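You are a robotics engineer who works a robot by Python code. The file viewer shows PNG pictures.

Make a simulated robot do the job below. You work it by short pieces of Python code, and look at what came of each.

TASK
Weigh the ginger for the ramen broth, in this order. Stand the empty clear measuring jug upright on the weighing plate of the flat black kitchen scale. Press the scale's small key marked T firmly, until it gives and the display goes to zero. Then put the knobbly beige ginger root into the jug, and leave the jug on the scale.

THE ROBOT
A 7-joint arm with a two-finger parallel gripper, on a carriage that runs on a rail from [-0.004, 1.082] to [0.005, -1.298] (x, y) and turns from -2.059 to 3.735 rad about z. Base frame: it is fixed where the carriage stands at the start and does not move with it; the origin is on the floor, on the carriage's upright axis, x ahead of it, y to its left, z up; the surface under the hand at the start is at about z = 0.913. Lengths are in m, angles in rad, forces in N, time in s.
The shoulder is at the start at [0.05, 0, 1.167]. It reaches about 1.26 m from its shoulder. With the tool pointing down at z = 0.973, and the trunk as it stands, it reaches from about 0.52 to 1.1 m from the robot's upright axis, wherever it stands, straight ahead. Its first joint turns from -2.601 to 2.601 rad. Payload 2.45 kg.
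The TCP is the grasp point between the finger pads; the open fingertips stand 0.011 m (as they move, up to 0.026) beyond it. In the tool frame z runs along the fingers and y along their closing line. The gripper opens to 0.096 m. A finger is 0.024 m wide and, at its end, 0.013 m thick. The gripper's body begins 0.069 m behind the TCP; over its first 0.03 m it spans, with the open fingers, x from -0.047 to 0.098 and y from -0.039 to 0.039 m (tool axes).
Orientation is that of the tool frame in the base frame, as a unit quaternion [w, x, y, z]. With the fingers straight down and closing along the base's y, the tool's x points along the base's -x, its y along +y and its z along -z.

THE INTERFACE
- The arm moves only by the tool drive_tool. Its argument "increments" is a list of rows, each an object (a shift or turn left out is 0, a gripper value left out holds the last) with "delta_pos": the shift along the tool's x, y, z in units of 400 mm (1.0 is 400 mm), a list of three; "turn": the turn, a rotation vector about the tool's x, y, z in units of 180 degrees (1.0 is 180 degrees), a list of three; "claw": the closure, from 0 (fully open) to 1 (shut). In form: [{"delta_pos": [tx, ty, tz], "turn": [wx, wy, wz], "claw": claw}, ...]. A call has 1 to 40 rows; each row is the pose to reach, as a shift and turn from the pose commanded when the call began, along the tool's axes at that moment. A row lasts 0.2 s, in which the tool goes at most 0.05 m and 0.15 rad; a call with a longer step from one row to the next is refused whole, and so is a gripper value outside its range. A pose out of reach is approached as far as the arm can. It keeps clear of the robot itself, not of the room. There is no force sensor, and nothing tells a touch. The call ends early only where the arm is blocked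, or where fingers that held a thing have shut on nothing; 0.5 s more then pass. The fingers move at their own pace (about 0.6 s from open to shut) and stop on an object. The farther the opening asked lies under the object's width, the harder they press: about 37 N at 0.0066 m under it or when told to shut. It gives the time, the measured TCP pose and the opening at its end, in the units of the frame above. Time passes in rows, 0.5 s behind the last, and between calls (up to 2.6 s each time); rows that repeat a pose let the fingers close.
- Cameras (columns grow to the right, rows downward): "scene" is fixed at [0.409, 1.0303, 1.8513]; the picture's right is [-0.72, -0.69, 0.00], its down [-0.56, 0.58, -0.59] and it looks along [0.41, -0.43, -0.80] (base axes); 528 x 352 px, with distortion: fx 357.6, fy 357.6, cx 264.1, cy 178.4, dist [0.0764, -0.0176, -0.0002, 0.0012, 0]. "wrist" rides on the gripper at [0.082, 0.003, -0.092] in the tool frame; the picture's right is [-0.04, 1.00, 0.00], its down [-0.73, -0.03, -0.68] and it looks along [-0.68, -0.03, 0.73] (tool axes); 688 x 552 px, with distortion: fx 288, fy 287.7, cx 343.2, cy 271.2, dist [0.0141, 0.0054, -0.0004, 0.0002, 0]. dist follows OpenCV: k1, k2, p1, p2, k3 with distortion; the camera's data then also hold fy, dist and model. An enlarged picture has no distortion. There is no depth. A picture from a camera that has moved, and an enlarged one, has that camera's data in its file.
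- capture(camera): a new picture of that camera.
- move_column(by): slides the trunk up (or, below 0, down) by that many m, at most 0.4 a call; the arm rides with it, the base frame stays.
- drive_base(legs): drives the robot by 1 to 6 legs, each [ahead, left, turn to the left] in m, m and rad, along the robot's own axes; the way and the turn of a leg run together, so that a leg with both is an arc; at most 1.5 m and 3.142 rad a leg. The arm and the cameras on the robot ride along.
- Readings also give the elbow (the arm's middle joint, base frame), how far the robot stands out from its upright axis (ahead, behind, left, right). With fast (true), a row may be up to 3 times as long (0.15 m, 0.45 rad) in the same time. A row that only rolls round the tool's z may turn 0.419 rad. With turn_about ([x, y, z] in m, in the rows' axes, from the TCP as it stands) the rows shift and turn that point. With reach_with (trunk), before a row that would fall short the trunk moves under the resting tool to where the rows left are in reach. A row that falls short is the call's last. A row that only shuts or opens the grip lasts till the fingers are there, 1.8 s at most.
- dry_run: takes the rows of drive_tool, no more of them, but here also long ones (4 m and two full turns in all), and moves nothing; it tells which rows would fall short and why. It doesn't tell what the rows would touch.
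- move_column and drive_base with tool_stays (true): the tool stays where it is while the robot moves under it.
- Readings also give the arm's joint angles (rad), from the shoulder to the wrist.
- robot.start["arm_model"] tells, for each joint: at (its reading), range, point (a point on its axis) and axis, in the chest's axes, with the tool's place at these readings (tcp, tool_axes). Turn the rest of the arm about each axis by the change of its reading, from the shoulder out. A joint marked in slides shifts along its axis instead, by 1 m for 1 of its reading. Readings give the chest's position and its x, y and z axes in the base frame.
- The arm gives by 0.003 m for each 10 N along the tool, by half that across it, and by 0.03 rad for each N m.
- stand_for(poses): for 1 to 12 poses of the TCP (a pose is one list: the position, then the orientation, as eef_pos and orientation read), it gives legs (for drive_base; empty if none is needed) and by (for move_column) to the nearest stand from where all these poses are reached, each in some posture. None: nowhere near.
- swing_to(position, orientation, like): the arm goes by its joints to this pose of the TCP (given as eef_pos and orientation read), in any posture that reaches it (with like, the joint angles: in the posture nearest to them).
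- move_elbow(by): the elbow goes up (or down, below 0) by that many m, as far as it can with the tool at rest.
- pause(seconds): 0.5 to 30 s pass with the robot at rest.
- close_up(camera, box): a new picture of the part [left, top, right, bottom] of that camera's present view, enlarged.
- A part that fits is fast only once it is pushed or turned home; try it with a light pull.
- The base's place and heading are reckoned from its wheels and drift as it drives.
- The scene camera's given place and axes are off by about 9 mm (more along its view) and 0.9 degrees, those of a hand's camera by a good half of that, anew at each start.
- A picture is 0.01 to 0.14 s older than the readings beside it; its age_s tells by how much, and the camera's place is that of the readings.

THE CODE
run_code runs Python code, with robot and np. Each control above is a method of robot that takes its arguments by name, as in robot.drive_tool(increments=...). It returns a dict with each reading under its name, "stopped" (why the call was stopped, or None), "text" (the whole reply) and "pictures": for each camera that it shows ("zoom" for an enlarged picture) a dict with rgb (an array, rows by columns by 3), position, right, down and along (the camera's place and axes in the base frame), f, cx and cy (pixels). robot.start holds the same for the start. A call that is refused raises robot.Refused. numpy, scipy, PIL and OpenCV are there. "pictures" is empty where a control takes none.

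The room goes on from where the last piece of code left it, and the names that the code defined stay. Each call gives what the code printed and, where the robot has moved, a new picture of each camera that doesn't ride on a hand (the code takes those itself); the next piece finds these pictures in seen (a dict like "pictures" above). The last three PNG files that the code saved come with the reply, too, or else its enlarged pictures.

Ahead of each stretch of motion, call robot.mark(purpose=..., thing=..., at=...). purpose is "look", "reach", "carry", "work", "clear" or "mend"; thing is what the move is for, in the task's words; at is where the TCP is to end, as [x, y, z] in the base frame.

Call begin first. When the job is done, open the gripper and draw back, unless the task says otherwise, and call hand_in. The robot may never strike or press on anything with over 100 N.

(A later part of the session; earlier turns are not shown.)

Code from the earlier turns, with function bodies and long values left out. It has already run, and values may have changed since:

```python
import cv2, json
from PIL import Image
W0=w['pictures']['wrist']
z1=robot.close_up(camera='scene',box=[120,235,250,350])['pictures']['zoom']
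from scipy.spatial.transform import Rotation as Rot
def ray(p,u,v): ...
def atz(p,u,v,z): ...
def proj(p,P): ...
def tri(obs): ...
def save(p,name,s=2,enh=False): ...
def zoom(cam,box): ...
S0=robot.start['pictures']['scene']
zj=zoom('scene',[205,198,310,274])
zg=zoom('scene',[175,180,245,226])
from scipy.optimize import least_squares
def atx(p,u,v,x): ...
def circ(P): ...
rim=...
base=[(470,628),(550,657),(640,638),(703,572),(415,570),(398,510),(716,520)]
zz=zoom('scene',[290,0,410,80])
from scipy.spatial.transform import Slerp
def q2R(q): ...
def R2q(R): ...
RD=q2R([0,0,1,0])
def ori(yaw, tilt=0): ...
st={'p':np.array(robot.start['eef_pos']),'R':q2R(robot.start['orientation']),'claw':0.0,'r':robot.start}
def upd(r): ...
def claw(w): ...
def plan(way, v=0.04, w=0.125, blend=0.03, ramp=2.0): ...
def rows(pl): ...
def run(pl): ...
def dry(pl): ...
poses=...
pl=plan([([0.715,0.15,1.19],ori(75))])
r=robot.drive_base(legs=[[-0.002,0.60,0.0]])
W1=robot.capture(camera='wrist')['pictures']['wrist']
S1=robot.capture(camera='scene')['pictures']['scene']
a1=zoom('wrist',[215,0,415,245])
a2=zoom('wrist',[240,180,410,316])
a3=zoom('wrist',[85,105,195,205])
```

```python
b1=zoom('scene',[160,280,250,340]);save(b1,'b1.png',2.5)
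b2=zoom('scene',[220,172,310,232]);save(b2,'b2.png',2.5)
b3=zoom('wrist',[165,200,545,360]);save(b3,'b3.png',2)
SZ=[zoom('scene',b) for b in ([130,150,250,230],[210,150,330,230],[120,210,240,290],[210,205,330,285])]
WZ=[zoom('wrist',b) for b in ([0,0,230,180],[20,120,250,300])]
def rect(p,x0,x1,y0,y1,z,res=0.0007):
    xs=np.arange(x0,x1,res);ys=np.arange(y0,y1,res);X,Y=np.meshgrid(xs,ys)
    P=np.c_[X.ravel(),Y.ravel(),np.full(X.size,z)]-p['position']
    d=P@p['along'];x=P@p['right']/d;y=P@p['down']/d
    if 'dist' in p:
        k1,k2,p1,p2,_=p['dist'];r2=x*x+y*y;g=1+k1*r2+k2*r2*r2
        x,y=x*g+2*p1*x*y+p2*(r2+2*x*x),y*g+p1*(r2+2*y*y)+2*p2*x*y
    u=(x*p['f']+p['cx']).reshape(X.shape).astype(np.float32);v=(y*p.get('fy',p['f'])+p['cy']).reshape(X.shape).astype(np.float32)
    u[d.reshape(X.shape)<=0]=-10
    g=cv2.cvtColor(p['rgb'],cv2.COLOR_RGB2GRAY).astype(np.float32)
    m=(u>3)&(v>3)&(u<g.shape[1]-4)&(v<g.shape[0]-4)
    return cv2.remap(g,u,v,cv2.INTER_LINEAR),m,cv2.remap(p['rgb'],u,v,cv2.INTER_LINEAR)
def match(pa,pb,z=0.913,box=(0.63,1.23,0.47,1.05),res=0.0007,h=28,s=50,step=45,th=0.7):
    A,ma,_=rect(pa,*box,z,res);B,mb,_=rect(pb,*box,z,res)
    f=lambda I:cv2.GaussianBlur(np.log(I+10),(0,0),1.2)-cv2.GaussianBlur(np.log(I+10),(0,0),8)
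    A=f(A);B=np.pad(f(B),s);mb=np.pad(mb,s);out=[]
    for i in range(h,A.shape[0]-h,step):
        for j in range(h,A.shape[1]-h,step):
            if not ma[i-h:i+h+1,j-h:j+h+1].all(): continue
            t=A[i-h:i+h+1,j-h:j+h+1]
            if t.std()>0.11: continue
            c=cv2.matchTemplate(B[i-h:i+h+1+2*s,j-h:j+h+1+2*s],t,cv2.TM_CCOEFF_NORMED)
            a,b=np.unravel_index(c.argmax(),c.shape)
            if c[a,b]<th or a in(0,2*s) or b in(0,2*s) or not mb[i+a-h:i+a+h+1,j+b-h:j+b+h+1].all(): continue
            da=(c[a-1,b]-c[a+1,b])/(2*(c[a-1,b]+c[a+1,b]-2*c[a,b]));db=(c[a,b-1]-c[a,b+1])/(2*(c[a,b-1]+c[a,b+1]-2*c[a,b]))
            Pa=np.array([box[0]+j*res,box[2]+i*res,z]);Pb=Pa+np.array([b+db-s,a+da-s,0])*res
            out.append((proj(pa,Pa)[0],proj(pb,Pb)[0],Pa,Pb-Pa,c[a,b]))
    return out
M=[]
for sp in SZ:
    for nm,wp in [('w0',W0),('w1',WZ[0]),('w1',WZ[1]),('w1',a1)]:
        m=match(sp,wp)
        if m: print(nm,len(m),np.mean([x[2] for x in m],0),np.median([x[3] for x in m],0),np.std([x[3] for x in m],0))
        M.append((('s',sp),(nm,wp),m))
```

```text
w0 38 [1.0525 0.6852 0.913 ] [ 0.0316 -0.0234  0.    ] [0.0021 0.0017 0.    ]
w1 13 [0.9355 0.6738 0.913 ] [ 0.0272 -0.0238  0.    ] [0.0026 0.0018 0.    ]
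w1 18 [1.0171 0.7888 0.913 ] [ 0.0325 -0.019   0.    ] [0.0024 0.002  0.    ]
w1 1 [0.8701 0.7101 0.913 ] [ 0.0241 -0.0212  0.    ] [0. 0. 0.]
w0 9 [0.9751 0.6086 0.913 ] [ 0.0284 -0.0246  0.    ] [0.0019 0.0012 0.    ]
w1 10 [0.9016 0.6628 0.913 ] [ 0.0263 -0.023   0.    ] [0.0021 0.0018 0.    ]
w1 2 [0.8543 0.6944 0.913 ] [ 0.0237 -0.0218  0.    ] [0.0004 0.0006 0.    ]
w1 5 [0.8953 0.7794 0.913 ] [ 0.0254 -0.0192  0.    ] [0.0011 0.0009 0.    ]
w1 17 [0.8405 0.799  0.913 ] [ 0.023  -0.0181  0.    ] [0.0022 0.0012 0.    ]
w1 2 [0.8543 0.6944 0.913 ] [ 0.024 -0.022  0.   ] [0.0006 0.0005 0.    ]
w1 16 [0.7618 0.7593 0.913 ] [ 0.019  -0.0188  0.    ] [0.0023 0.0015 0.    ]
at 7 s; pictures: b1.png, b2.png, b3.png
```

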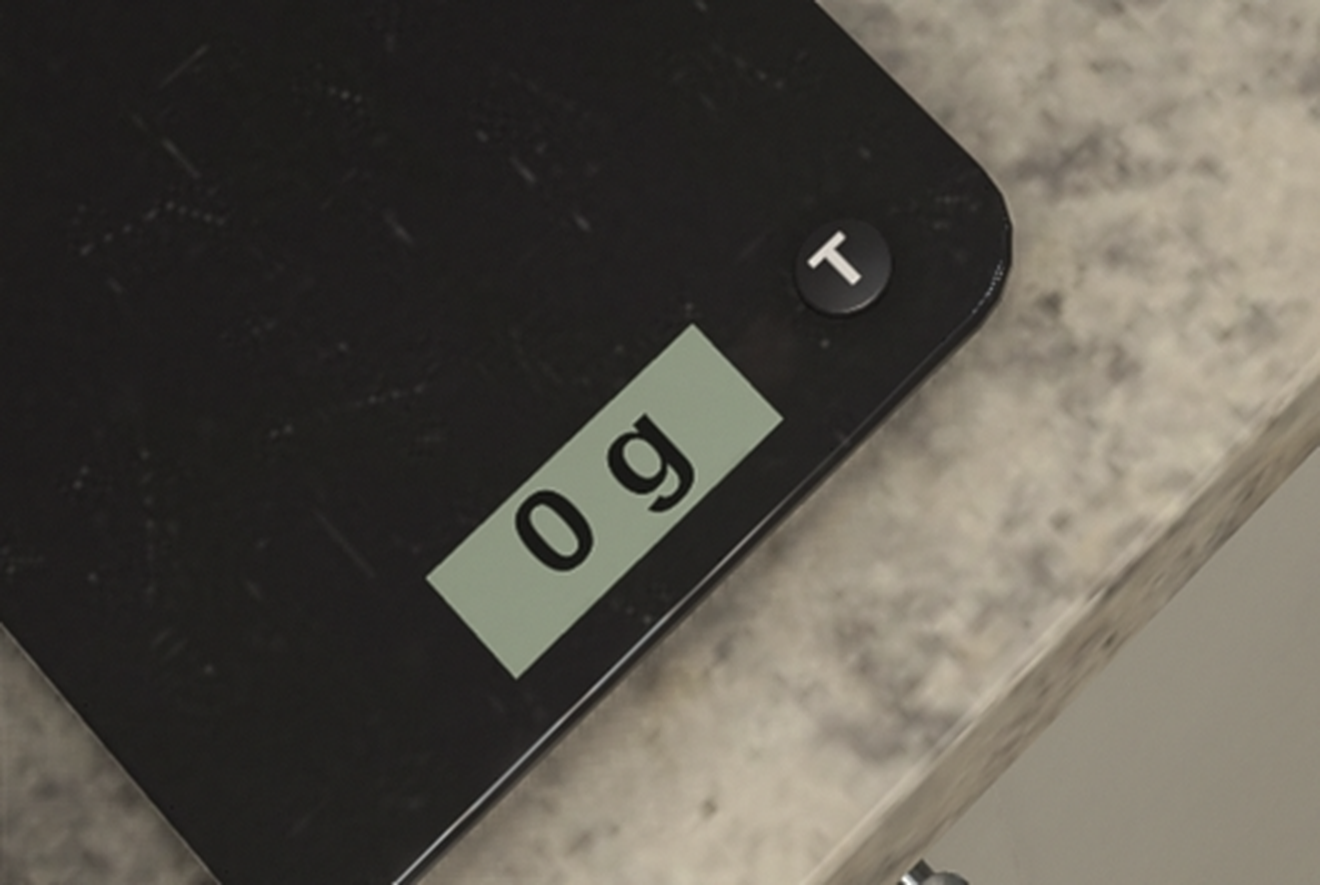

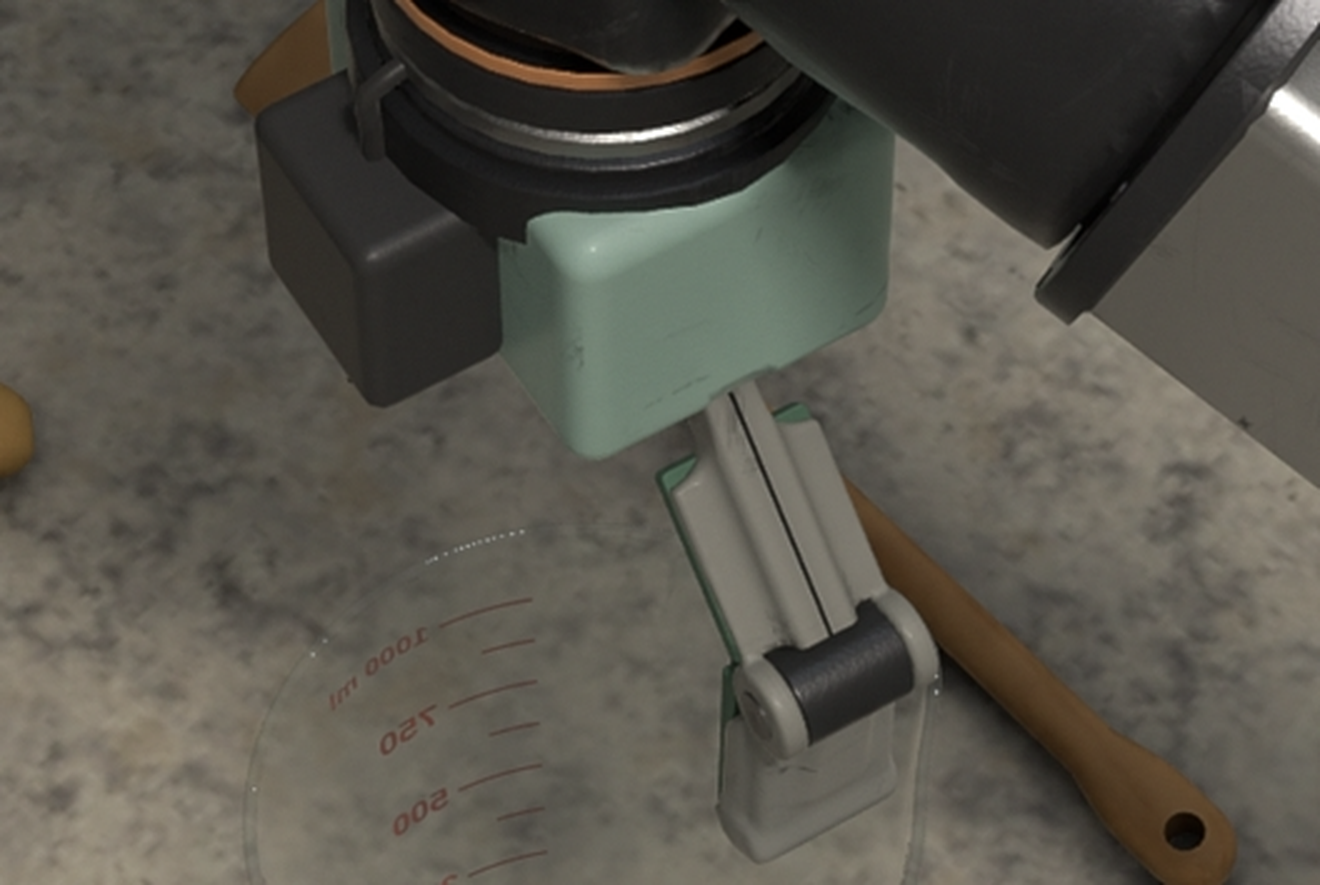

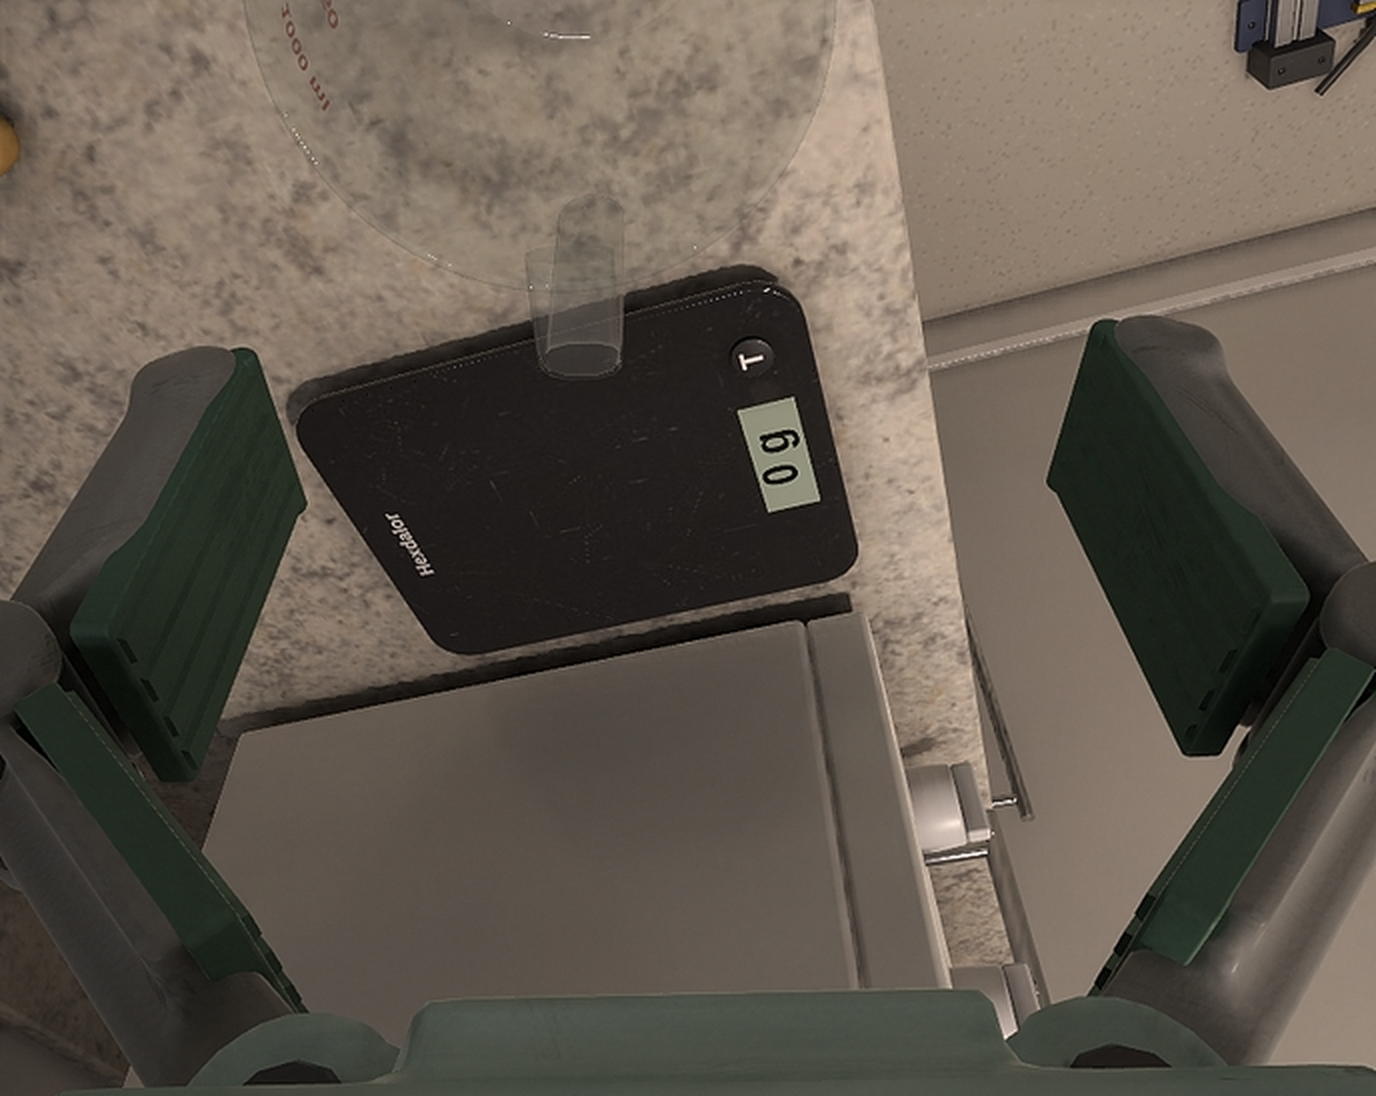

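```python
def px(U,V,s=2): return ((U+.5)/s-.5,(V+.5)/s-.5)
# nominal mount from the first picture
R0=q2R(robot.start['orientation']);p0=np.array(robot.start['eef_pos'])
def Cm(p): return np.stack([p['right'],p['down'],p['along']],1)
Mrot=R0.inv()*Rot.from_matrix(Cm(W0));Mpos=R0.inv().apply(W0['position']-p0)
print(Mpos, st['R'].inv().apply(W1['position']-st['p']))
POSE={'w0':(p0,R0),'w1':(st['p'].copy(),st['R'])}
def fix(p,kind,x=None):
    x=X if x is None else x
    q=dict(p);C=Cm(p);o=np.array(p['position'])
    e=x[0:6] if kind=='s' else x[6:12]
    o=o+C@e[:3];C=C@Rot.from_rotvec(e[3:]).as_matrix()
    if kind=='w0':
        D=Rot.from_rotvec([0,0,x[14]]).as_matrix();o=D@(o-p0)+p0+[x[12],x[13],0];C=D@C
    q['position']=o;q['right'],q['down'],q['along']=C.T;return q
def rays(p,uv):
    uv=np.array(uv,float).reshape(-1,1,2)
    K=np.array([[p['f'],0,p['cx']],[0,p.get('fy',p['f']),p['cy']],[0,0,1]])
    xy=cv2.undistortPoints(uv,K,np.array(p.get('dist',np.zeros(5))))[:,0]
    return np.c_[xy,np.ones(len(xy))]@Cm(p).T
def atzs(p,uv,z):
    d=rays(p,uv);return p['position']+d*((z-p['position'][2])/d[:,2])[:,None]
for wp in WZ:
    m=match(W0,wp);print(len(m),np.median([x[3] for x in m],0));M.append((('w0',W0),('w1',wp),m))
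PT={}
for i,(s_,w_) in enumerate(zip([(693,323),(783,418),(517,680),(426,578),(828,250),(856,280)],[(1035,501),(1161,471),(1220,700),(1104,726),(1048,395),(1091,386)])):
    PT['d%d'%i]=[('s',b1,px(*s_,2.5)),('w1',a2,px(*w_))]
for i,(s_,w_) in enumerate(zip([(440,626),(532,599),(450,707),(537,681),(458,789),(541,765)],[(360,562),(355,448),(404,519),(401,416),(444,481),(442,388)])):
    PT['j%d'%i]=[('s',b2,px(*s_,2.5)),('w1',a1,px(*w_))]
PT['b0']=[('s',S0,px(697,307,2.5)),('w0',W0,(375,202))]
PT['b1']=[('s',S0,px(815,401,2.5)),('w0',W0,(407,7))]
FT=[('w1',b3,'w1',px(253,349),[.0115,-.04785,.011]),('w1',b3,'w1',px(308,506),[-.0115,-.04785,.011]),('w1',b3,'w1',px(1093,320),[.0115,.04785,.011]),('w1',b3,'w1',px(1046,484),[-.0115,.04785,.011]),
    ('s',zh,'w0',px(480,410),[-.0115,-.04785,.011]),('s',zh,'w0',px(540,436),[.0115,-.04785,.011]),('s',b2,'w1',px(718,820,2.5),[-.0115,.04785,.011])]
def perp(p,uv,P):
    d=rays(p,[uv])[0];d/=np.linalg.norm(d);e=P-p['position'];return e-d*(e@d)
def resid(x,show=False):
    r=[x[0:3]/[.009,.009,.015],x[3:6]/.016,x[6:9]/.004,x[9:12]/.008,x[12:14]/.005,x[14:15]/.008,[(x[15]-.913)/.01]]
    for (ka,pa),(kb,pb),m in M:
        if not m: continue
        e=(atzs(fix(pa,ka,x),[a[0] for a in m],x[15])-atzs(fix(pb,kb,x),[a[1] for a in m],x[15]))[:,:2]
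        r.append(e.ravel()/.001)
        if show: print(ka,kb,len(m),e.mean(0),e.std(0))
    for n,ob in PT.items():
        o=[(fix(p,k,x),*uv) for k,p,uv in ob];P,e=tri(o)
        for a in o: r.append(perp(a[0],a[1:],P)/(.0015 if n[0]=='b' else .0004))
        if show: print(n,P,np.array(e))
    for k,p,ps,uv,t in FT:
        P=POSE[ps][0]+POSE[ps][1].apply(t)
        if ps=='w0': P=P+[x[12],x[13],0]
        e=perp(fix(p,k,x),uv,P);r.append(e/(.0015 if k=='s' else .0007))
        if show: print('tip',k,e)
    return np.concatenate(r)
X=np.zeros(16);X[15]=.913
sol=least_squares(resid,X,loss='soft_l1',x_scale=.01);X=sol.x;print(X);print(np.sqrt(np.diag(np.linalg.inv(sol.jac.T@sol.jac))));_=resid(X,True)
```

```text
[ 0.0814  0.0028 -0.092 ] [ 0.0809  0.0034 -0.0923]
11 [ 0.0012 -0.0009  0.    ]
16 [0.0042 0.001  0.    ]
Traceback (most recent call last):
  File "code8", line 34, in <module>
    ('s',zh,'w0',px(480,410),[-.0115,-.04785,.011]),('s',zh,'w0',px(540,436),[.0115,-.04785,.011]),('s',b2,'w1',px(718,820,2.5),[-.0115,.04785,.011])]
         ^^
NameError: name 'zh' is not defined
at 7 s; pictures: none, as the robot has not moved
```

```python
zh=zz
FT=[('w1',b3,'w1',px(253,349),[.0115,-.04785,.011]),('w1',b3,'w1',px(308,506),[-.0115,-.04785,.011]),('w1',b3,'w1',px(1093,320),[.0115,.04785,.011]),('w1',b3,'w1',px(1046,484),[-.0115,.04785,.011]),
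    ('s',zh,'w0',px(480,410),[-.0115,-.04785,.011]),('s',zh,'w0',px(540,436),[.0115,-.04785,.011]),('s',b2,'w1',px(718,820,2.5),[-.0115,.04785,.011])]
def perp(p,uv,P):
    d=rays(p,[uv])[0];d/=np.linalg.norm(d);e=P-p['position'];return e-d*(e@d)
def resid(x,show=False):
    r=[x[0:3]/[.009,.009,.015],x[3:6]/.016,x[6:9]/.004,x[9:12]/.008,x[12:14]/.005,x[14:15]/.008,[(x[15]-.913)/.01]]
    for (ka,pa),(kb,pb),m in M:
        if not m: continue
        e=(atzs(fix(pa,ka,x),[a[0] for a in m],x[15])-atzs(fix(pb,kb,x),[a[1] for a in m],x[15]))[:,:2]
        r.append(e.ravel()/.001)
        if show: print(ka,kb,len(m),e.mean(0),e.std(0))
    for n,ob in PT.items():
        o=[(fix(p,k,x),*uv) for k,p,uv in ob];P,e=tri(o)
        for a in o: r.append(perp(a[0],a[1:],P)/(.0015 if n[0]=='b' else .0004))
        if show: print(n,P,np.array(e))
    for k,p,ps,uv,t in FT:
        P=POSE[ps][0]+POSE[ps][1].apply(t)
        if ps=='w0': P=P+[x[12],x[13],0]
        e=perp(fix(p,k,x),uv,P);r.append(e/(.0015 if k=='s' else .0007))
        if show: print('tip',k,e)
    return np.concatenate(r)
X=np.zeros(16);X[15]=.913
sol=least_squares(resid,X,loss='soft_l1',x_scale=.01);X=sol.x;print(X);print(np.sqrt(np.diag(np.linalg.inv(sol.jac.T@sol.jac))));_=resid(X,True)
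```

```text
[ 0.0043 -0.0068 -0.004   0.0196 -0.0047  0.0028 -0.0041  0.0015  0.0032
  0.003   0.0058  0.0027 -0.0018  0.0047 -0.0005  0.9161]
[0.0031 0.0029 0.0069 0.0028 0.0039 0.0045 0.0006 0.0005 0.0009 0.0023
 0.0037 0.0039 0.0031 0.0036 0.0021 0.0033]
s w0 38 [-0.      0.0001] [0.0002 0.0001]
s w1 13 [-0.     -0.0003] [0.0002 0.001 ]
s w1 18 [-0. -0.] [0.0003 0.0002]
s w1 1 [ 0.0004 -0.0002] [0. 0.]
s w0 9 [0.0001 0.    ] [0.0002 0.0002]
s w1 10 [-0.     -0.0005] [0.0002 0.0012]
s w1 2 [ 0.0001 -0.0001] [0.0002 0.0001]
s w1 5 [0.0001 0.0001] [0.0002 0.0001]
s w1 17 [0.     0.0001] [0.0002 0.0002]
s w1 2 [-0.0002  0.0001] [0.0001 0.    ]
s w1 16 [-0.  0.] [0.0002 0.0001]
w0 w1 11 [0.     0.0002] [0.0002 0.0005]
w0 w1 16 [-0.0001  0.    ] [0.0002 0.0002]
d0 [0.7335 0.9022 0.9343] [0. 0.]
d1 [0.7097 0.9023 0.9345] [0.0001 0.0001]
d2 [0.7096 0.9619 0.9342] [0. 0.]
d3 [0.7335 0.9618 0.9343] [0.0001 0.0001]
d4 [0.7253 0.8779 0.9371] [0.0001 0.0001]
d5 [0.7176 0.8781 0.9374] [0.0001 0.0001]
j0 [0.7906 0.6859 1.0367] [0. 0.]
j1 [0.7824 0.6702 1.0367] [0.0001 0.0001]
j2 [0.7888 0.6865 1.0107] [0. 0.]
j3 [0.781  0.6712 1.0106] [0. 0.]
j4 [0.7871 0.6872 0.9832] [0.0002 0.0002]
j5 [0.7796 0.6724 0.9828] [0. 0.]
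b0 [1.0485 0.283  0.9255] [0.0008 0.0008]
b1 [0.8093 0.3087 0.9255] [0.0007 0.0007]
tip w1 [0.0001 0.0004 0.0003]
tip w1 [ 0.0002 -0.0005 -0.0002]
tip w1 [0.0001 0.0004 0.0002]
tip w1 [-0.0003 -0.0005 -0.0004]
tip s [0.0008 0.0003 0.0002]
tip s [ 0.0011  0.0008 -0.0003]
tip s [ 0.0009 -0.0008  0.0007]
at 7 s; pictures: none, as the robot has not moved
```

```python
A1=fix(a1,'w1');A2=fix(a2,'w1');A3=fix(a3,'w1');ZJ=fix(zj,'s');ZG=fix(zg,'s');Z1=fix(z1,'s');SF=fix(S0,'s')
rimw=[(310,520),(325,635),(365,730),(440,825),(550,900),(700,935),(870,895),(985,795),(1040,665),(1054,560),(1035,440),(322,400)]
for z in (1.05,1.055,1.06,1.065):
    print(z,circ([atz(ZJ,*px(u,v),z) for u,v in rim]),circ([atz(A1,*px(u,v),z) for u,v in rimw]))
print('base',circ([atz(ZJ,*px(u,v),0.917) for u,v in base]),circ([atz(A1,*px(u,v),0.921) for u,v in [(524,380),(552,505),(655,608),(730,620),(845,582),(905,490),(922,385),(550,260),(700,168)]]))
print('root L',tri([(ZJ,*px(352,358)),(A2,*px(567,162))]))
print('root R',tri([(ZJ,*px(392,420)),(A2,*px(763,152))]))
print('bend L',tri([(ZJ,*px(226,440)),(A2,*px(598,400))]))
print('bend R',tri([(ZJ,*px(275,505)),(A2,*px(783,395))]))
print('end',tri([(ZJ,*px(285,630)),(A2,*px(715,28))]))
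for z in (1.04,1.045,1.05):
    print(z,[atz(A2,*px(*a),z)[:2] for a in [(567,162),(763,152),(592,360),(780,350),(690,433)]])
print('spout',atz(A1,*px(630,25),1.058))
print('scale',[atz(Z1,u,v,0.9343) for u,v in [(247,27),(93,157),(250,343),(409,190)]])
print('key',circ([atz(A2,*px(*a),0.937) for a in [(1020,390),(1066,345),(1117,380),(1070,427),(1035,358),(1105,412)]]))
print('micro',atz(fix(b3,'w1'),*px(865,613),0.928),atz(fix(b3,'w1'),*px(243,733),0.928))
for z in (1.15,1.17,1.2): print(atz(SF,122/2.5,530/2.5,z),atz(SF,350/2.5,812/2.5,z))
for x in (0.9,0.95,1.0):
    print('cab',atx(SF,620/2.5,42/2.5,x),atx(SF,0,362/2.5,x),'handle',atx(SF,275/2.5,232/2.5,x-0.035))
print('wall',atz(SF,505/2.5,300/2.5,0.916))
ims=[rect(p,0.90,1.04,0.63,0.77,0.931,0.0002)[2] for p in (ZG,A3)]
Image.fromarray(np.hstack(ims)[::-1]).save('g.png')
ims=[rect(p,0.66,0.81,0.62,0.83,1.047,0.00025)[2] for p in (ZJ,A1)]
save(np.hstack(ims)[::-1],'j.png',1,True)
```

```text
1.05 (array([0.739 , 0.7005]), np.float64(0.05982069471607999), np.float64(0.0005533672866647979)) (array([0.7371, 0.707 ]), np.float64(0.06177171026244156), np.float64(0.000250561193634339))
1.055 (array([0.7369, 0.7025]), np.float64(0.0594507876807377), np.float64(0.0005499454866767556)) (array([0.7362, 0.7056]), np.float64(0.060439888246142395), np.float64(0.0002451589971807282))
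1.06 (array([0.7349, 0.7045]), np.float64(0.05908088064540822), np.float64(0.0005465236866887714)) (array([0.7353, 0.7041]), np.float64(0.05910806622984624), np.float64(0.00023975680072714278))
1.065 (array([0.7329, 0.7065]), np.float64(0.058710973610065796), np.float64(0.0005431018867007194)) (array([0.7344, 0.7027]), np.float64(0.05777624421354706), np.float64(0.000234354604273569))
base (array([0.7346, 0.704 ]), np.float64(0.048604584666152854), np.float64(0.0005922086782387356)) (array([0.7355, 0.704 ]), np.float64(0.04744031454502576), np.float64(0.0004990798736428484))
root L (array([0.7604, 0.7557, 1.0474]), [np.float64(0.0002133290245692725), np.float64(0.00021332902456904494)])
root R (array([0.7392, 0.7612, 1.0472]), [np.float64(0.00027249129977619804), np.float64(0.0002724912997762735)])
bend L (array([0.7717, 0.793 , 1.0371]), [np.float64(0.0002045707556674768), np.float64(0.00020457075566717735)])
bend R (array([0.7479, 0.7976, 1.0391]), [np.float64(0.0005154860527544826), np.float64(0.0005154860527544578)])
end (array([0.759 , 0.7946, 0.937 ]), [np.float64(0.0005854803076683), np.float64(0.0005854803076683562)])
1.04 [array([0.7622, 0.7592]), array([0.7402, 0.7647]), array([0.7691, 0.7854]), array([0.7466, 0.7909]), array([0.7612, 0.7993])]
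1.045 [array([0.7608, 0.7568]), array([0.7393, 0.7621]), array([0.7676, 0.7824]), array([0.7455, 0.7878]), array([0.7599, 0.796 ])]
1.05 [array([0.7595, 0.7543]), array([0.7384, 0.7596]), array([0.7661, 0.7794]), array([0.7445, 0.7847]), array([0.7585, 0.7927])]
spout [0.7172 0.6358 1.058 ]
scale [array([0.9149, 0.8484, 0.9343]), array([0.9128, 1.0149, 0.9343]), array([0.6998, 1.0149, 0.9343]), array([0.6978, 0.8494, 0.9343])]
key (array([0.7215, 0.8773]), np.float64(0.008717439681662944), np.float64(7.668816935593994e-05))
micro [0.7026 1.0493 0.928 ] [1.0531 1.0444 0.928 ]
[1.078  1.0432 1.15  ] [0.7168 1.045  1.15  ]
[1.0591 1.0427 1.17  ] [0.7081 1.0444 1.17  ]
[1.0307 1.0419 1.2   ] [0.695  1.0436 1.2   ]
cab [0.9    0.5581 1.4916] [0.9    1.027  1.4943] handle [0.865  0.876  1.5144]
cab [0.95   0.5106 1.4543] [0.95   1.0272 1.4573] handle [0.915  0.8597 1.4768]
cab [1.     0.4632 1.417 ] [1.     1.0274 1.4202] handle [0.965  0.8433 1.4391]
wall [1.2756 0.4647 0.916 ]
at 7 s; pictures: g.png, j.png
```

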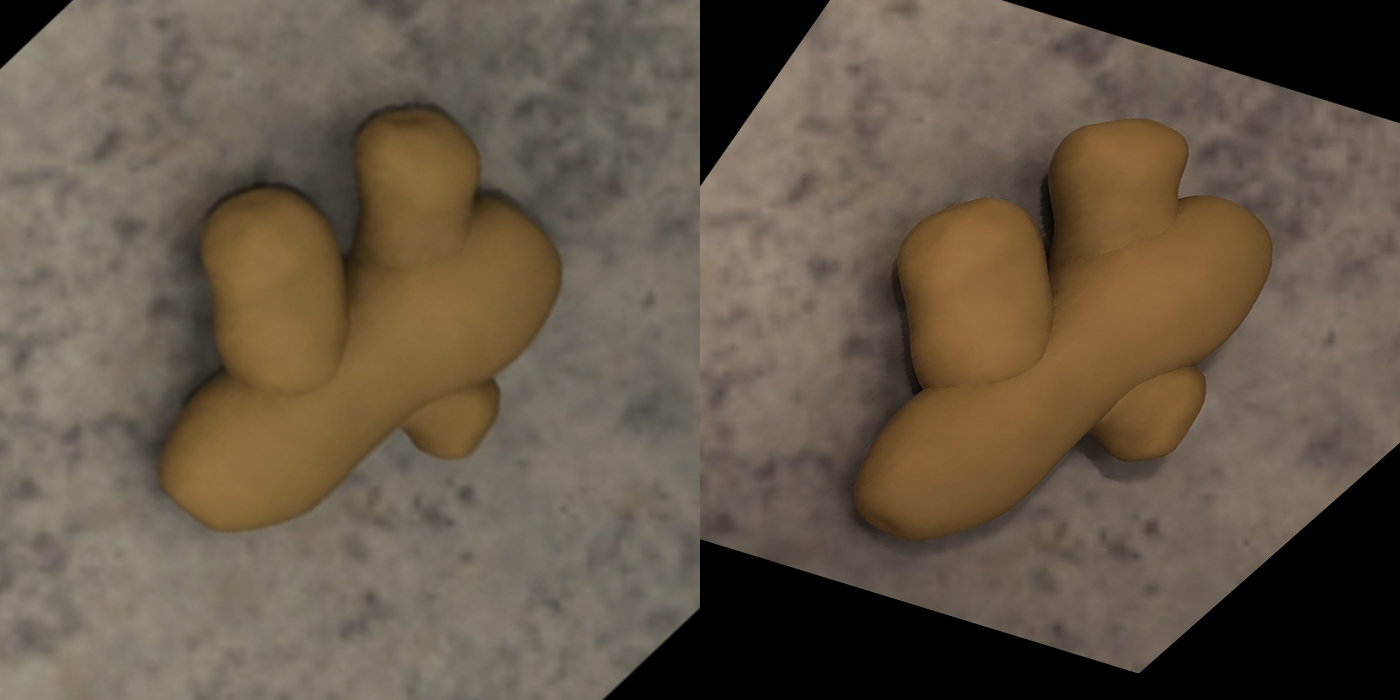

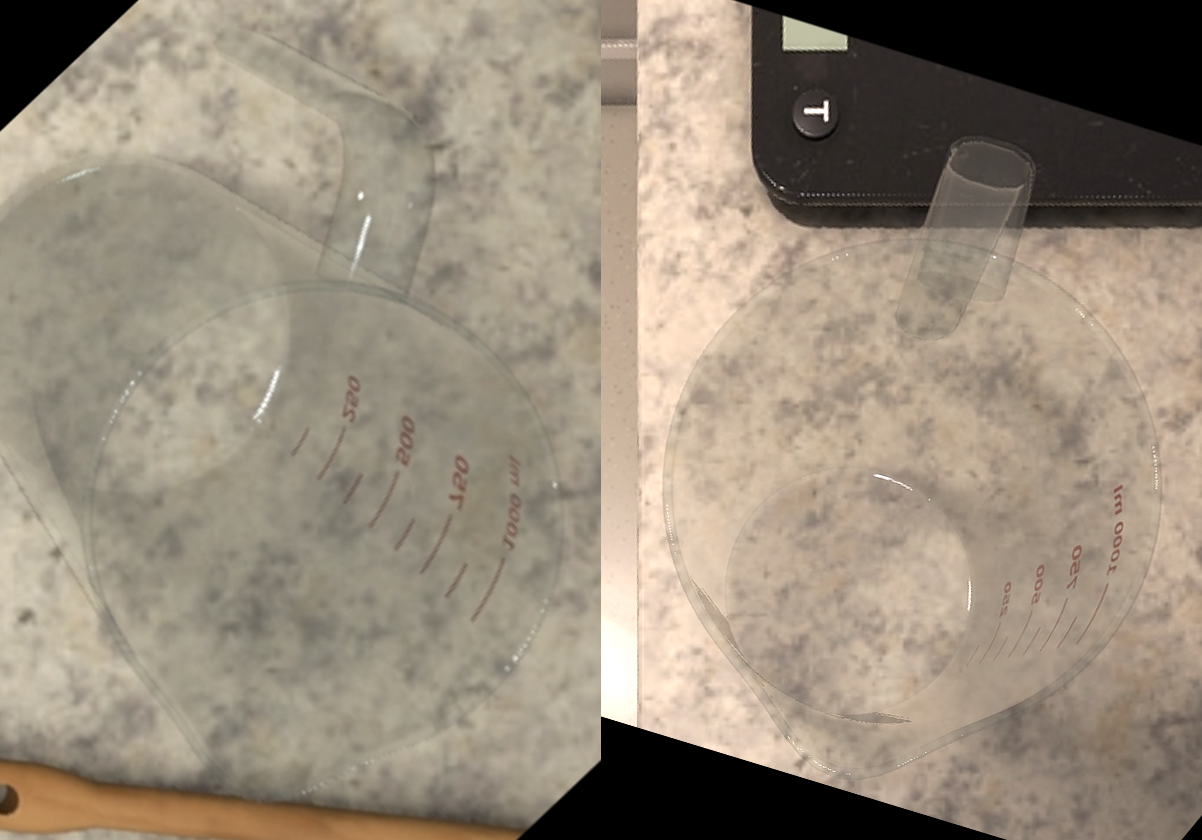

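```python
G=np.array([0.7567,0.7850,1.047])
robot.mark(purpose='reach',thing='clear measuring jug',at=G.tolist())
pl=plan([(G+[0,0,0.07],ori(75),claw(0.055),0.035),(G,ori(75),None,0.025)])
pl+=[(G,ori(75),1.0)]
run(pl)
POSE['w2']=(st['p'].copy(),st['R'])
W2=robot.capture(camera='wrist')['pictures']['wrist'];save(W2,'w2.png',2)
c1=zoom('scene',[195,185,315,275]);save(c1,'c1.png',2.5,True)
```

```text
stopped None
t: 9.4
eef_pos: [0.7559, 0.7866, 1.0482]
orientation: [-0.001, -0.61, 0.792, 0.001]
gripper_width: 0.0222
joint angles: [-0.26, 1.703, 0.143, 0.14, 0.0, -1.707, -1.045]
elbow: [0.6618, 0.7603, 1.253]
joints allow a turn about the tool's z of: [4.014, -1.92]
trunk travel left (down, up): [-0.672, 0.038]
robot x, y, heading: [-0.0027, 0.5943, 0.012]
stands out: [0.806, 0.267, 0.702, 2.1]
chest position: [-0.0017, 0.5908, 1.167]
chest axes: [[1.0, 0.0091, 0.0], [-0.0091, 1.0, 0.0], [0.0, 0.0, 1.0]]
at 9 s; pictures: scene, w2.png, c1.png
```

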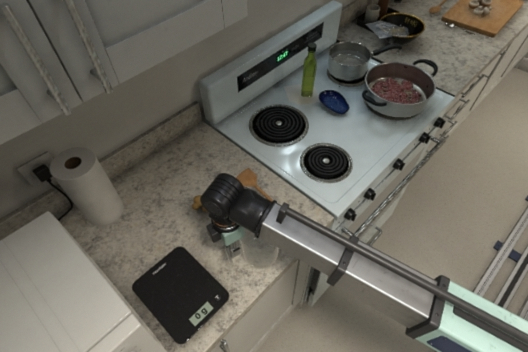

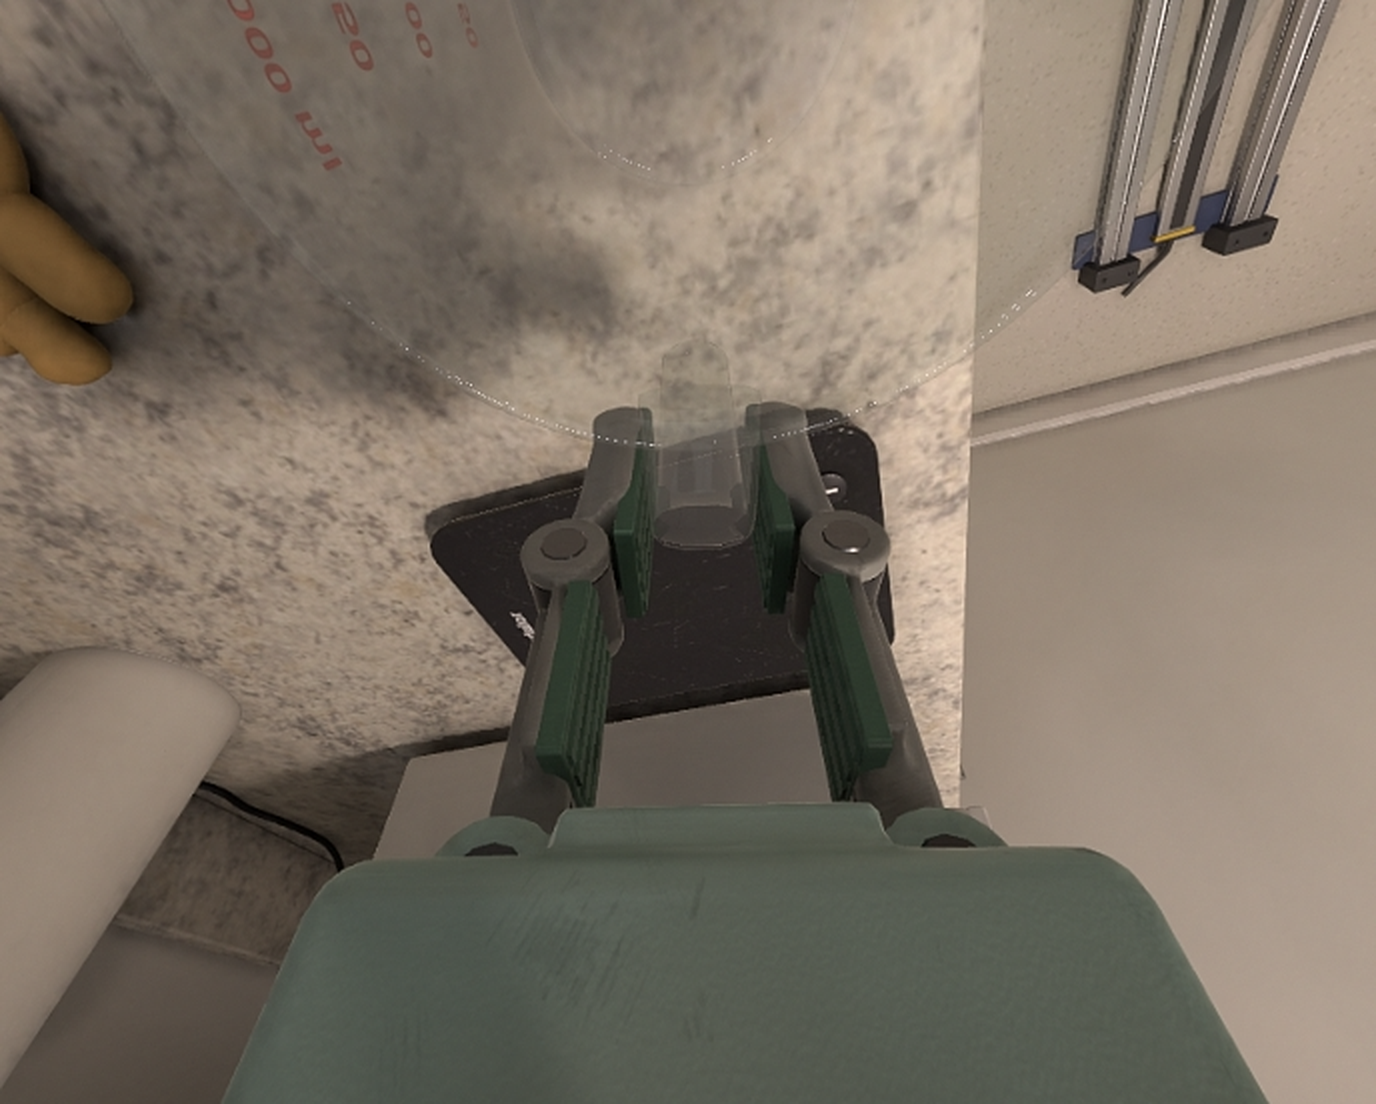

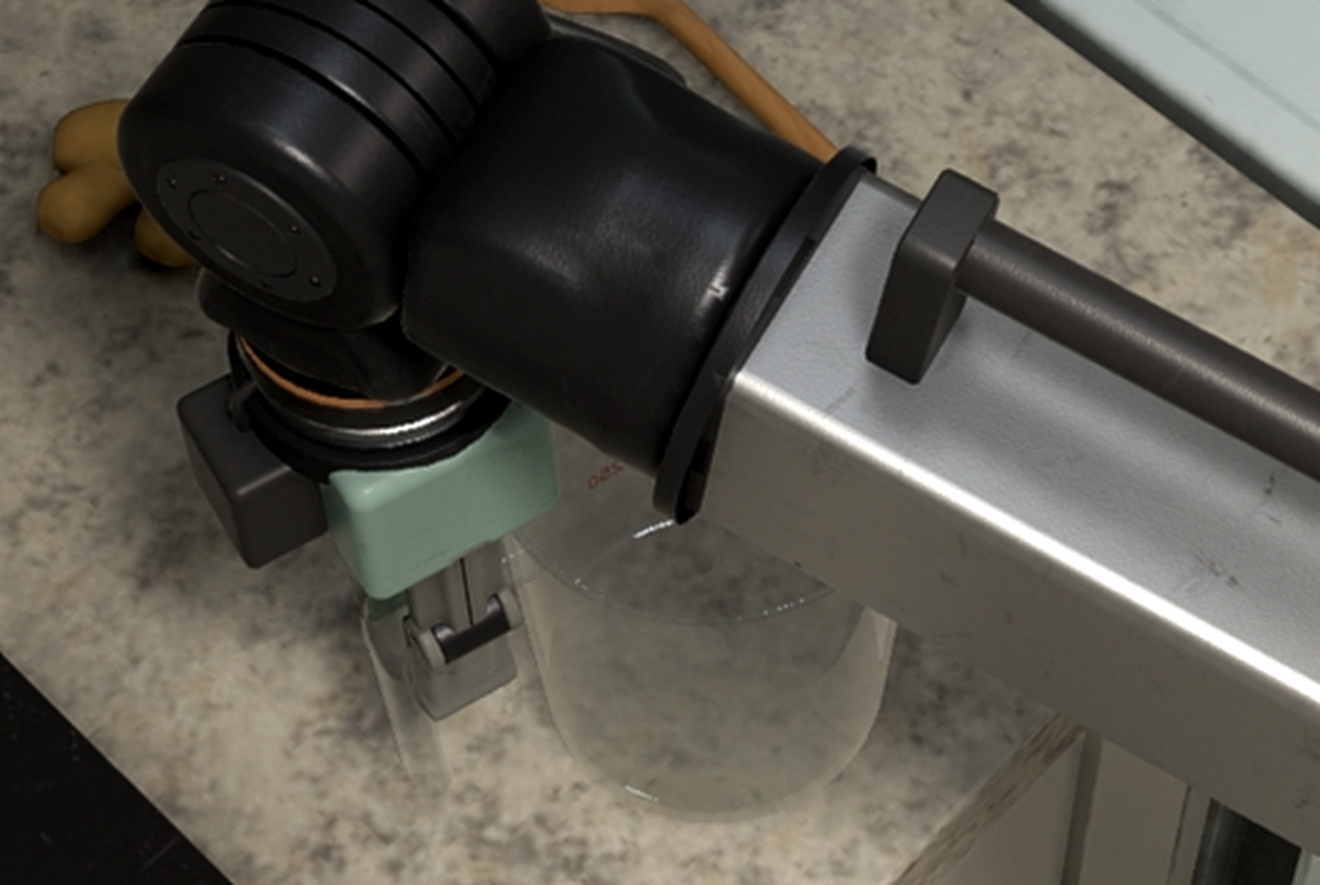

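```python
Gp,GR=POSE['w2']
jug_in_tool=GR.inv().apply(np.array([0.735,0.7042,0.9161])-Gp);print(jug_in_tool)
RP=Rot.from_euler('z',-60,degrees=True)*ori(75)
JC=np.array([0.822,0.932,0.9343])
PP=JC-RP.apply(jug_in_tool);print(PP)
robot.mark(purpose='carry',thing='clear measuring jug',at=PP.tolist())
pl=plan([(Gp+[0,0,0.055],ori(75),None,0.025),(PP+[0,0,0.025],RP,None,0.035)])
run(pl)
POSE['w3']=(st['p'].copy(),st['R'])
W3=robot.capture(camera='wrist')['pictures']['wrist'];save(W3,'w3.png',2)
c2=zoom('scene',[110,215,290,350]);save(c2,'c2.png',2.5)
```

```text
[ 0.085  -0.0012  0.1321]
[0.9038 0.9551 1.0664]
stopped None
t: 12.4
eef_pos: [0.904, 0.9541, 1.0892]
orientation: [-0.001, -0.13, 0.992, -0.001]
gripper_width: 0.0222
joint angles: [-0.393, 1.721, 0.241, 0.239, -0.002, -1.723, 0.141]
elbow: [0.8134, 0.9116, 1.2909]
joints allow a turn about the tool's z of: [2.793, -3.142]
trunk travel left (down, up): [-0.672, 0.038]
robot x, y, heading: [-0.0027, 0.5943, 0.012]
stands out: [0.959, 0.267, 0.702, 2.099]
chest position: [-0.0016, 0.5908, 1.167]
chest axes: [[1.0, 0.009, 0.0], [-0.009, 1.0, 0.0], [0.0, 0.0, 1.0]]
at 12 s; pictures: scene, w3.png, c2.png
```

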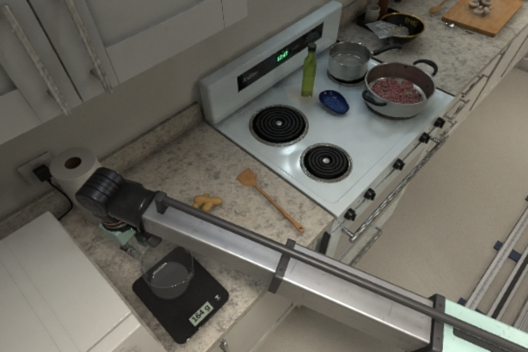

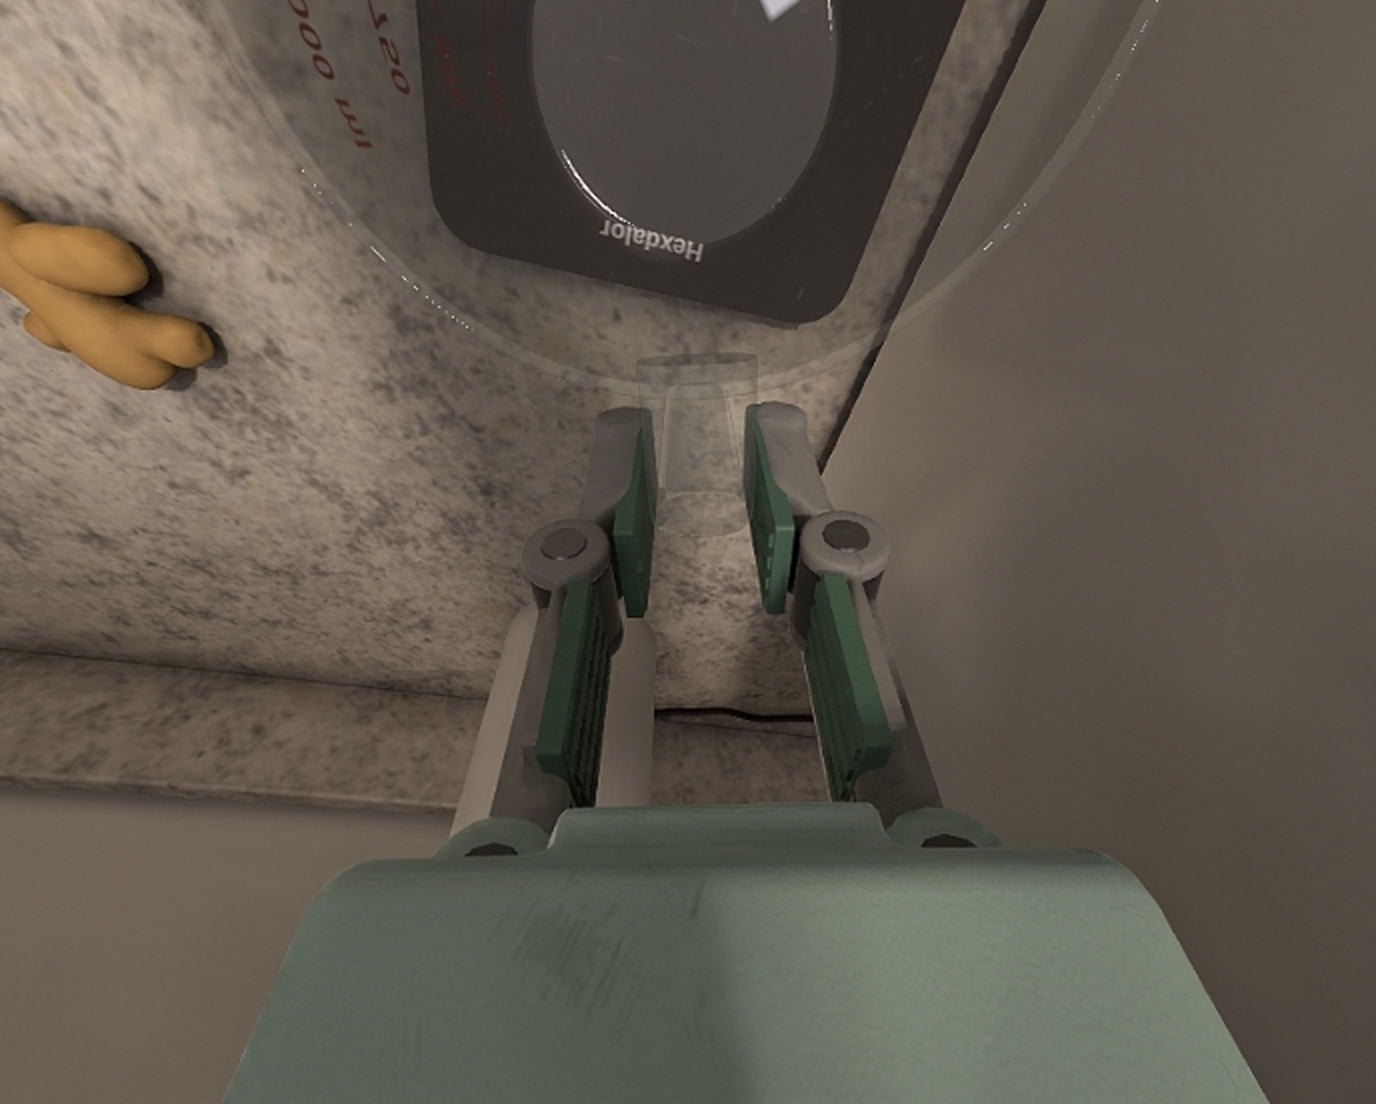

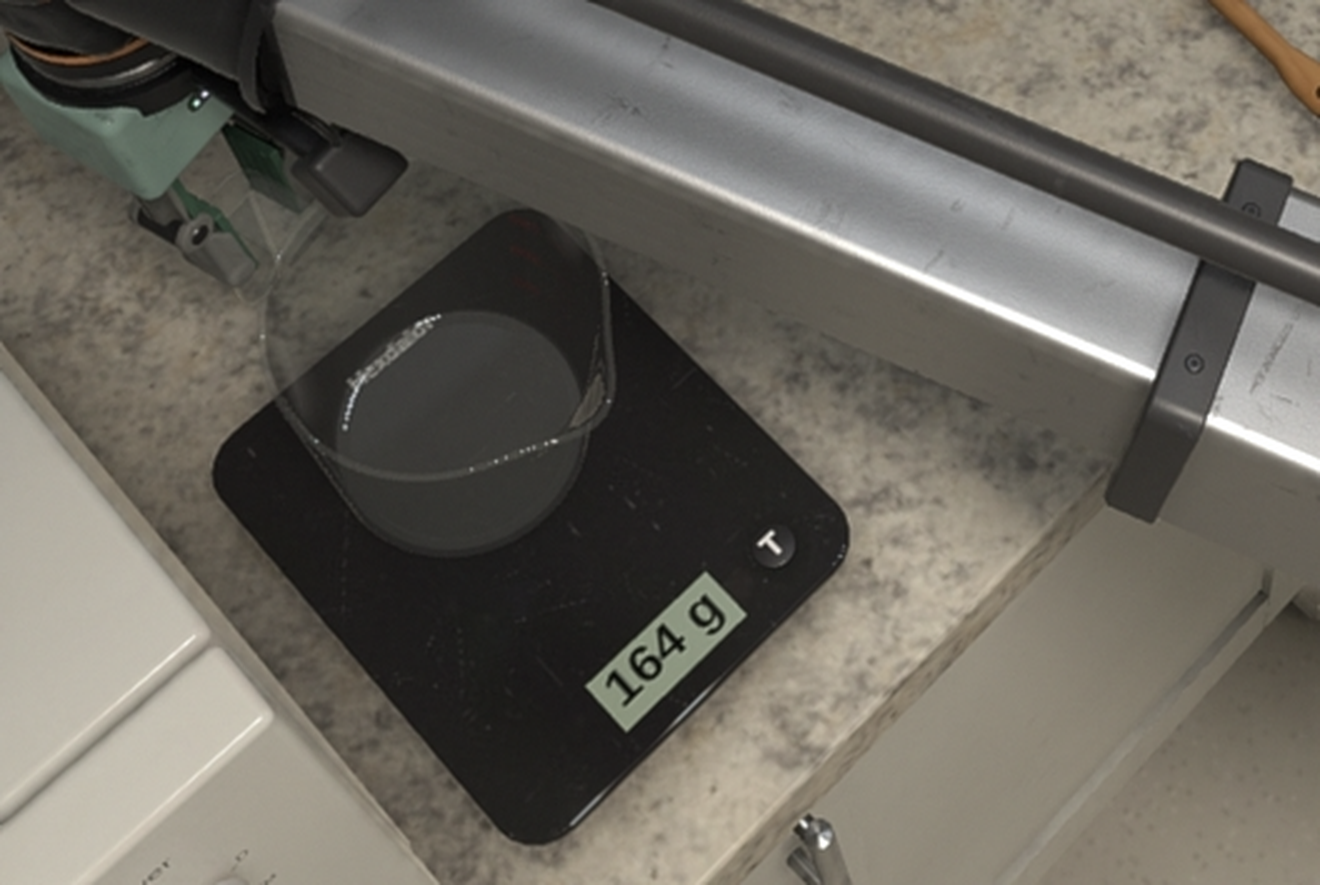

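```python
C2=fix(c2,'s');W3f=fix(W3,'w');W2f=fix(W2,'w')
def circ_res(p,uvs,c,n,r):
    d=rays(p,uvs);t=((c-p['position'])@n)/(d@n);return np.linalg.norm(p['position']+d*t[:,None]-c,axis=1)-r
def fitjug(obs,x0):
    def f(x):
        n=np.array([x[3],x[4],1]);n/=np.linalg.norm(n)
        return np.concatenate([circ_res(p,uv,x[:3]+n*h,n,r) for p,uv,h,r in obs])
    s=least_squares(f,x0);n=np.array([s.x[3],s.x[4],1]);n/=np.linalg.norm(n);print('base',s.x[:3],'n',n,'tilt',np.degrees(np.arccos(n[2])),'dir',np.degrees(np.arctan2(n[1],n[0])),'rms',s.fun.std());return s.x[:3],n
P25=lambda L:[px(u,v,2.5) for u,v in L];P2=lambda L:[px(u,v) for u,v in L]
c,n=fitjug([(C2,P25([(262,330),(275,400),(315,452),(390,481),(610,290),(590,235),(285,255)]),.144,.059),
 (C2,P25([(355,510),(400,547),(460,557),(520,537),(570,490),(590,435)]),.001,.0486),
 (C2,P25([(470,311),(540,335),(337,435)]),.005,.0472),
 (W3f,P2([(300,170),(375,250),(470,328),(990,250),(1025,205),(1130,50)]),.144,.0577),
 (W3f,P2([(532,50),(562,155),(620,222),(690,245),(770,210),(820,130),(836,45)]),.005,.0472)],[.84,.93,.945,0,0])
dn=np.array([0,0,-1.]);dn-=n*(dn@n);dn/=np.linalg.norm(dn);edge=c+dn*.048;print('edge',edge)
ax=np.cross(n,[0,0,1]);Rf=Rot.from_rotvec(ax/np.linalg.norm(ax)*np.arccos(n[2]))
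print('flat: centre',edge+Rf.apply(c-edge),'tcp',edge+Rf.apply(st['p']-edge), 'pivot 6mm lower',edge+Rf.apply(st['p']-[0,0,.006]-edge)+[0,0,.006])
print('at grasp',circ(atzs(W2f,P2([(345,300),(410,350),(510,405),(650,445),(810,430),(920,380),(1030,295)]),1.060)),circ(atzs(W2f,P2([(515,20),(550,105),(605,160),(680,183),(770,147),(830,75)]),0.921)))
```

```text
base [0.8422 0.9348 0.9444] n [-0.1897 -0.0471  0.9807] tilt 11.272816851856705 dir -166.0452671193177 rms 0.0009504280452067557
edge [0.7965 0.9235 0.935 ]
flat: centre [0.8431 0.9351 0.935 ] tcp [0.9312 0.9608 1.0644] pivot 6mm lower [0.93   0.9606 1.0645]
at grasp (array([0.7352, 0.7065]), np.float64(0.05522030085269769), np.float64(0.00026153970842815753)) (array([0.7354, 0.7046]), np.float64(0.04726640870816366), np.float64(0.0005119836531166427))
at 12 s; pictures: none, as the robot has not moved
```

```python
pe=edge+Rf.apply(st['p']-edge)
robot.mark(purpose='carry',thing='clear measuring jug',at=pe.tolist())
pl=[]
for s in (0.2,0.5,0.78,0.94,1.0):
    Rs=Rot.from_rotvec(Rf.as_rotvec()*s);pl.append((edge+Rs.apply(st['p']-edge),Rs*st['R'],1.0))
run(pl)
POSE['w4']=(st['p'].copy(),st['R'])
W4=robot.capture(camera='wrist')['pictures']['wrist'];save(W4,'w4.png',2)
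c3=zoom('scene',[110,215,290,350]);save(c3,'c3.png',2.5)
```

```text
stopped None
t: 13.9
eef_pos: [0.9311, 0.9603, 1.0687]
orientation: [-0.097, -0.129, 0.987, -0.011]
gripper_width: 0.0222
joint angles: [-0.38, 1.682, 0.274, 0.271, 0.03, -1.876, 0.136]
elbow: [0.8785, 0.9332, 1.2684]
joints allow a turn about the tool's z of: [2.793, -3.142]
trunk travel left (down, up): [-0.672, 0.038]
robot x, y, heading: [-0.0027, 0.5943, 0.012]
stands out: [1.031, 0.267, 0.702, 2.1]
chest position: [-0.0025, 0.5904, 1.1668]
chest axes: [[1.0, 0.0091, 0.0003], [-0.0091, 1.0, 0.0001], [-0.0003, -0.0001, 1.0]]
at 14 s; pictures: scene, w4.png, c3.png
```

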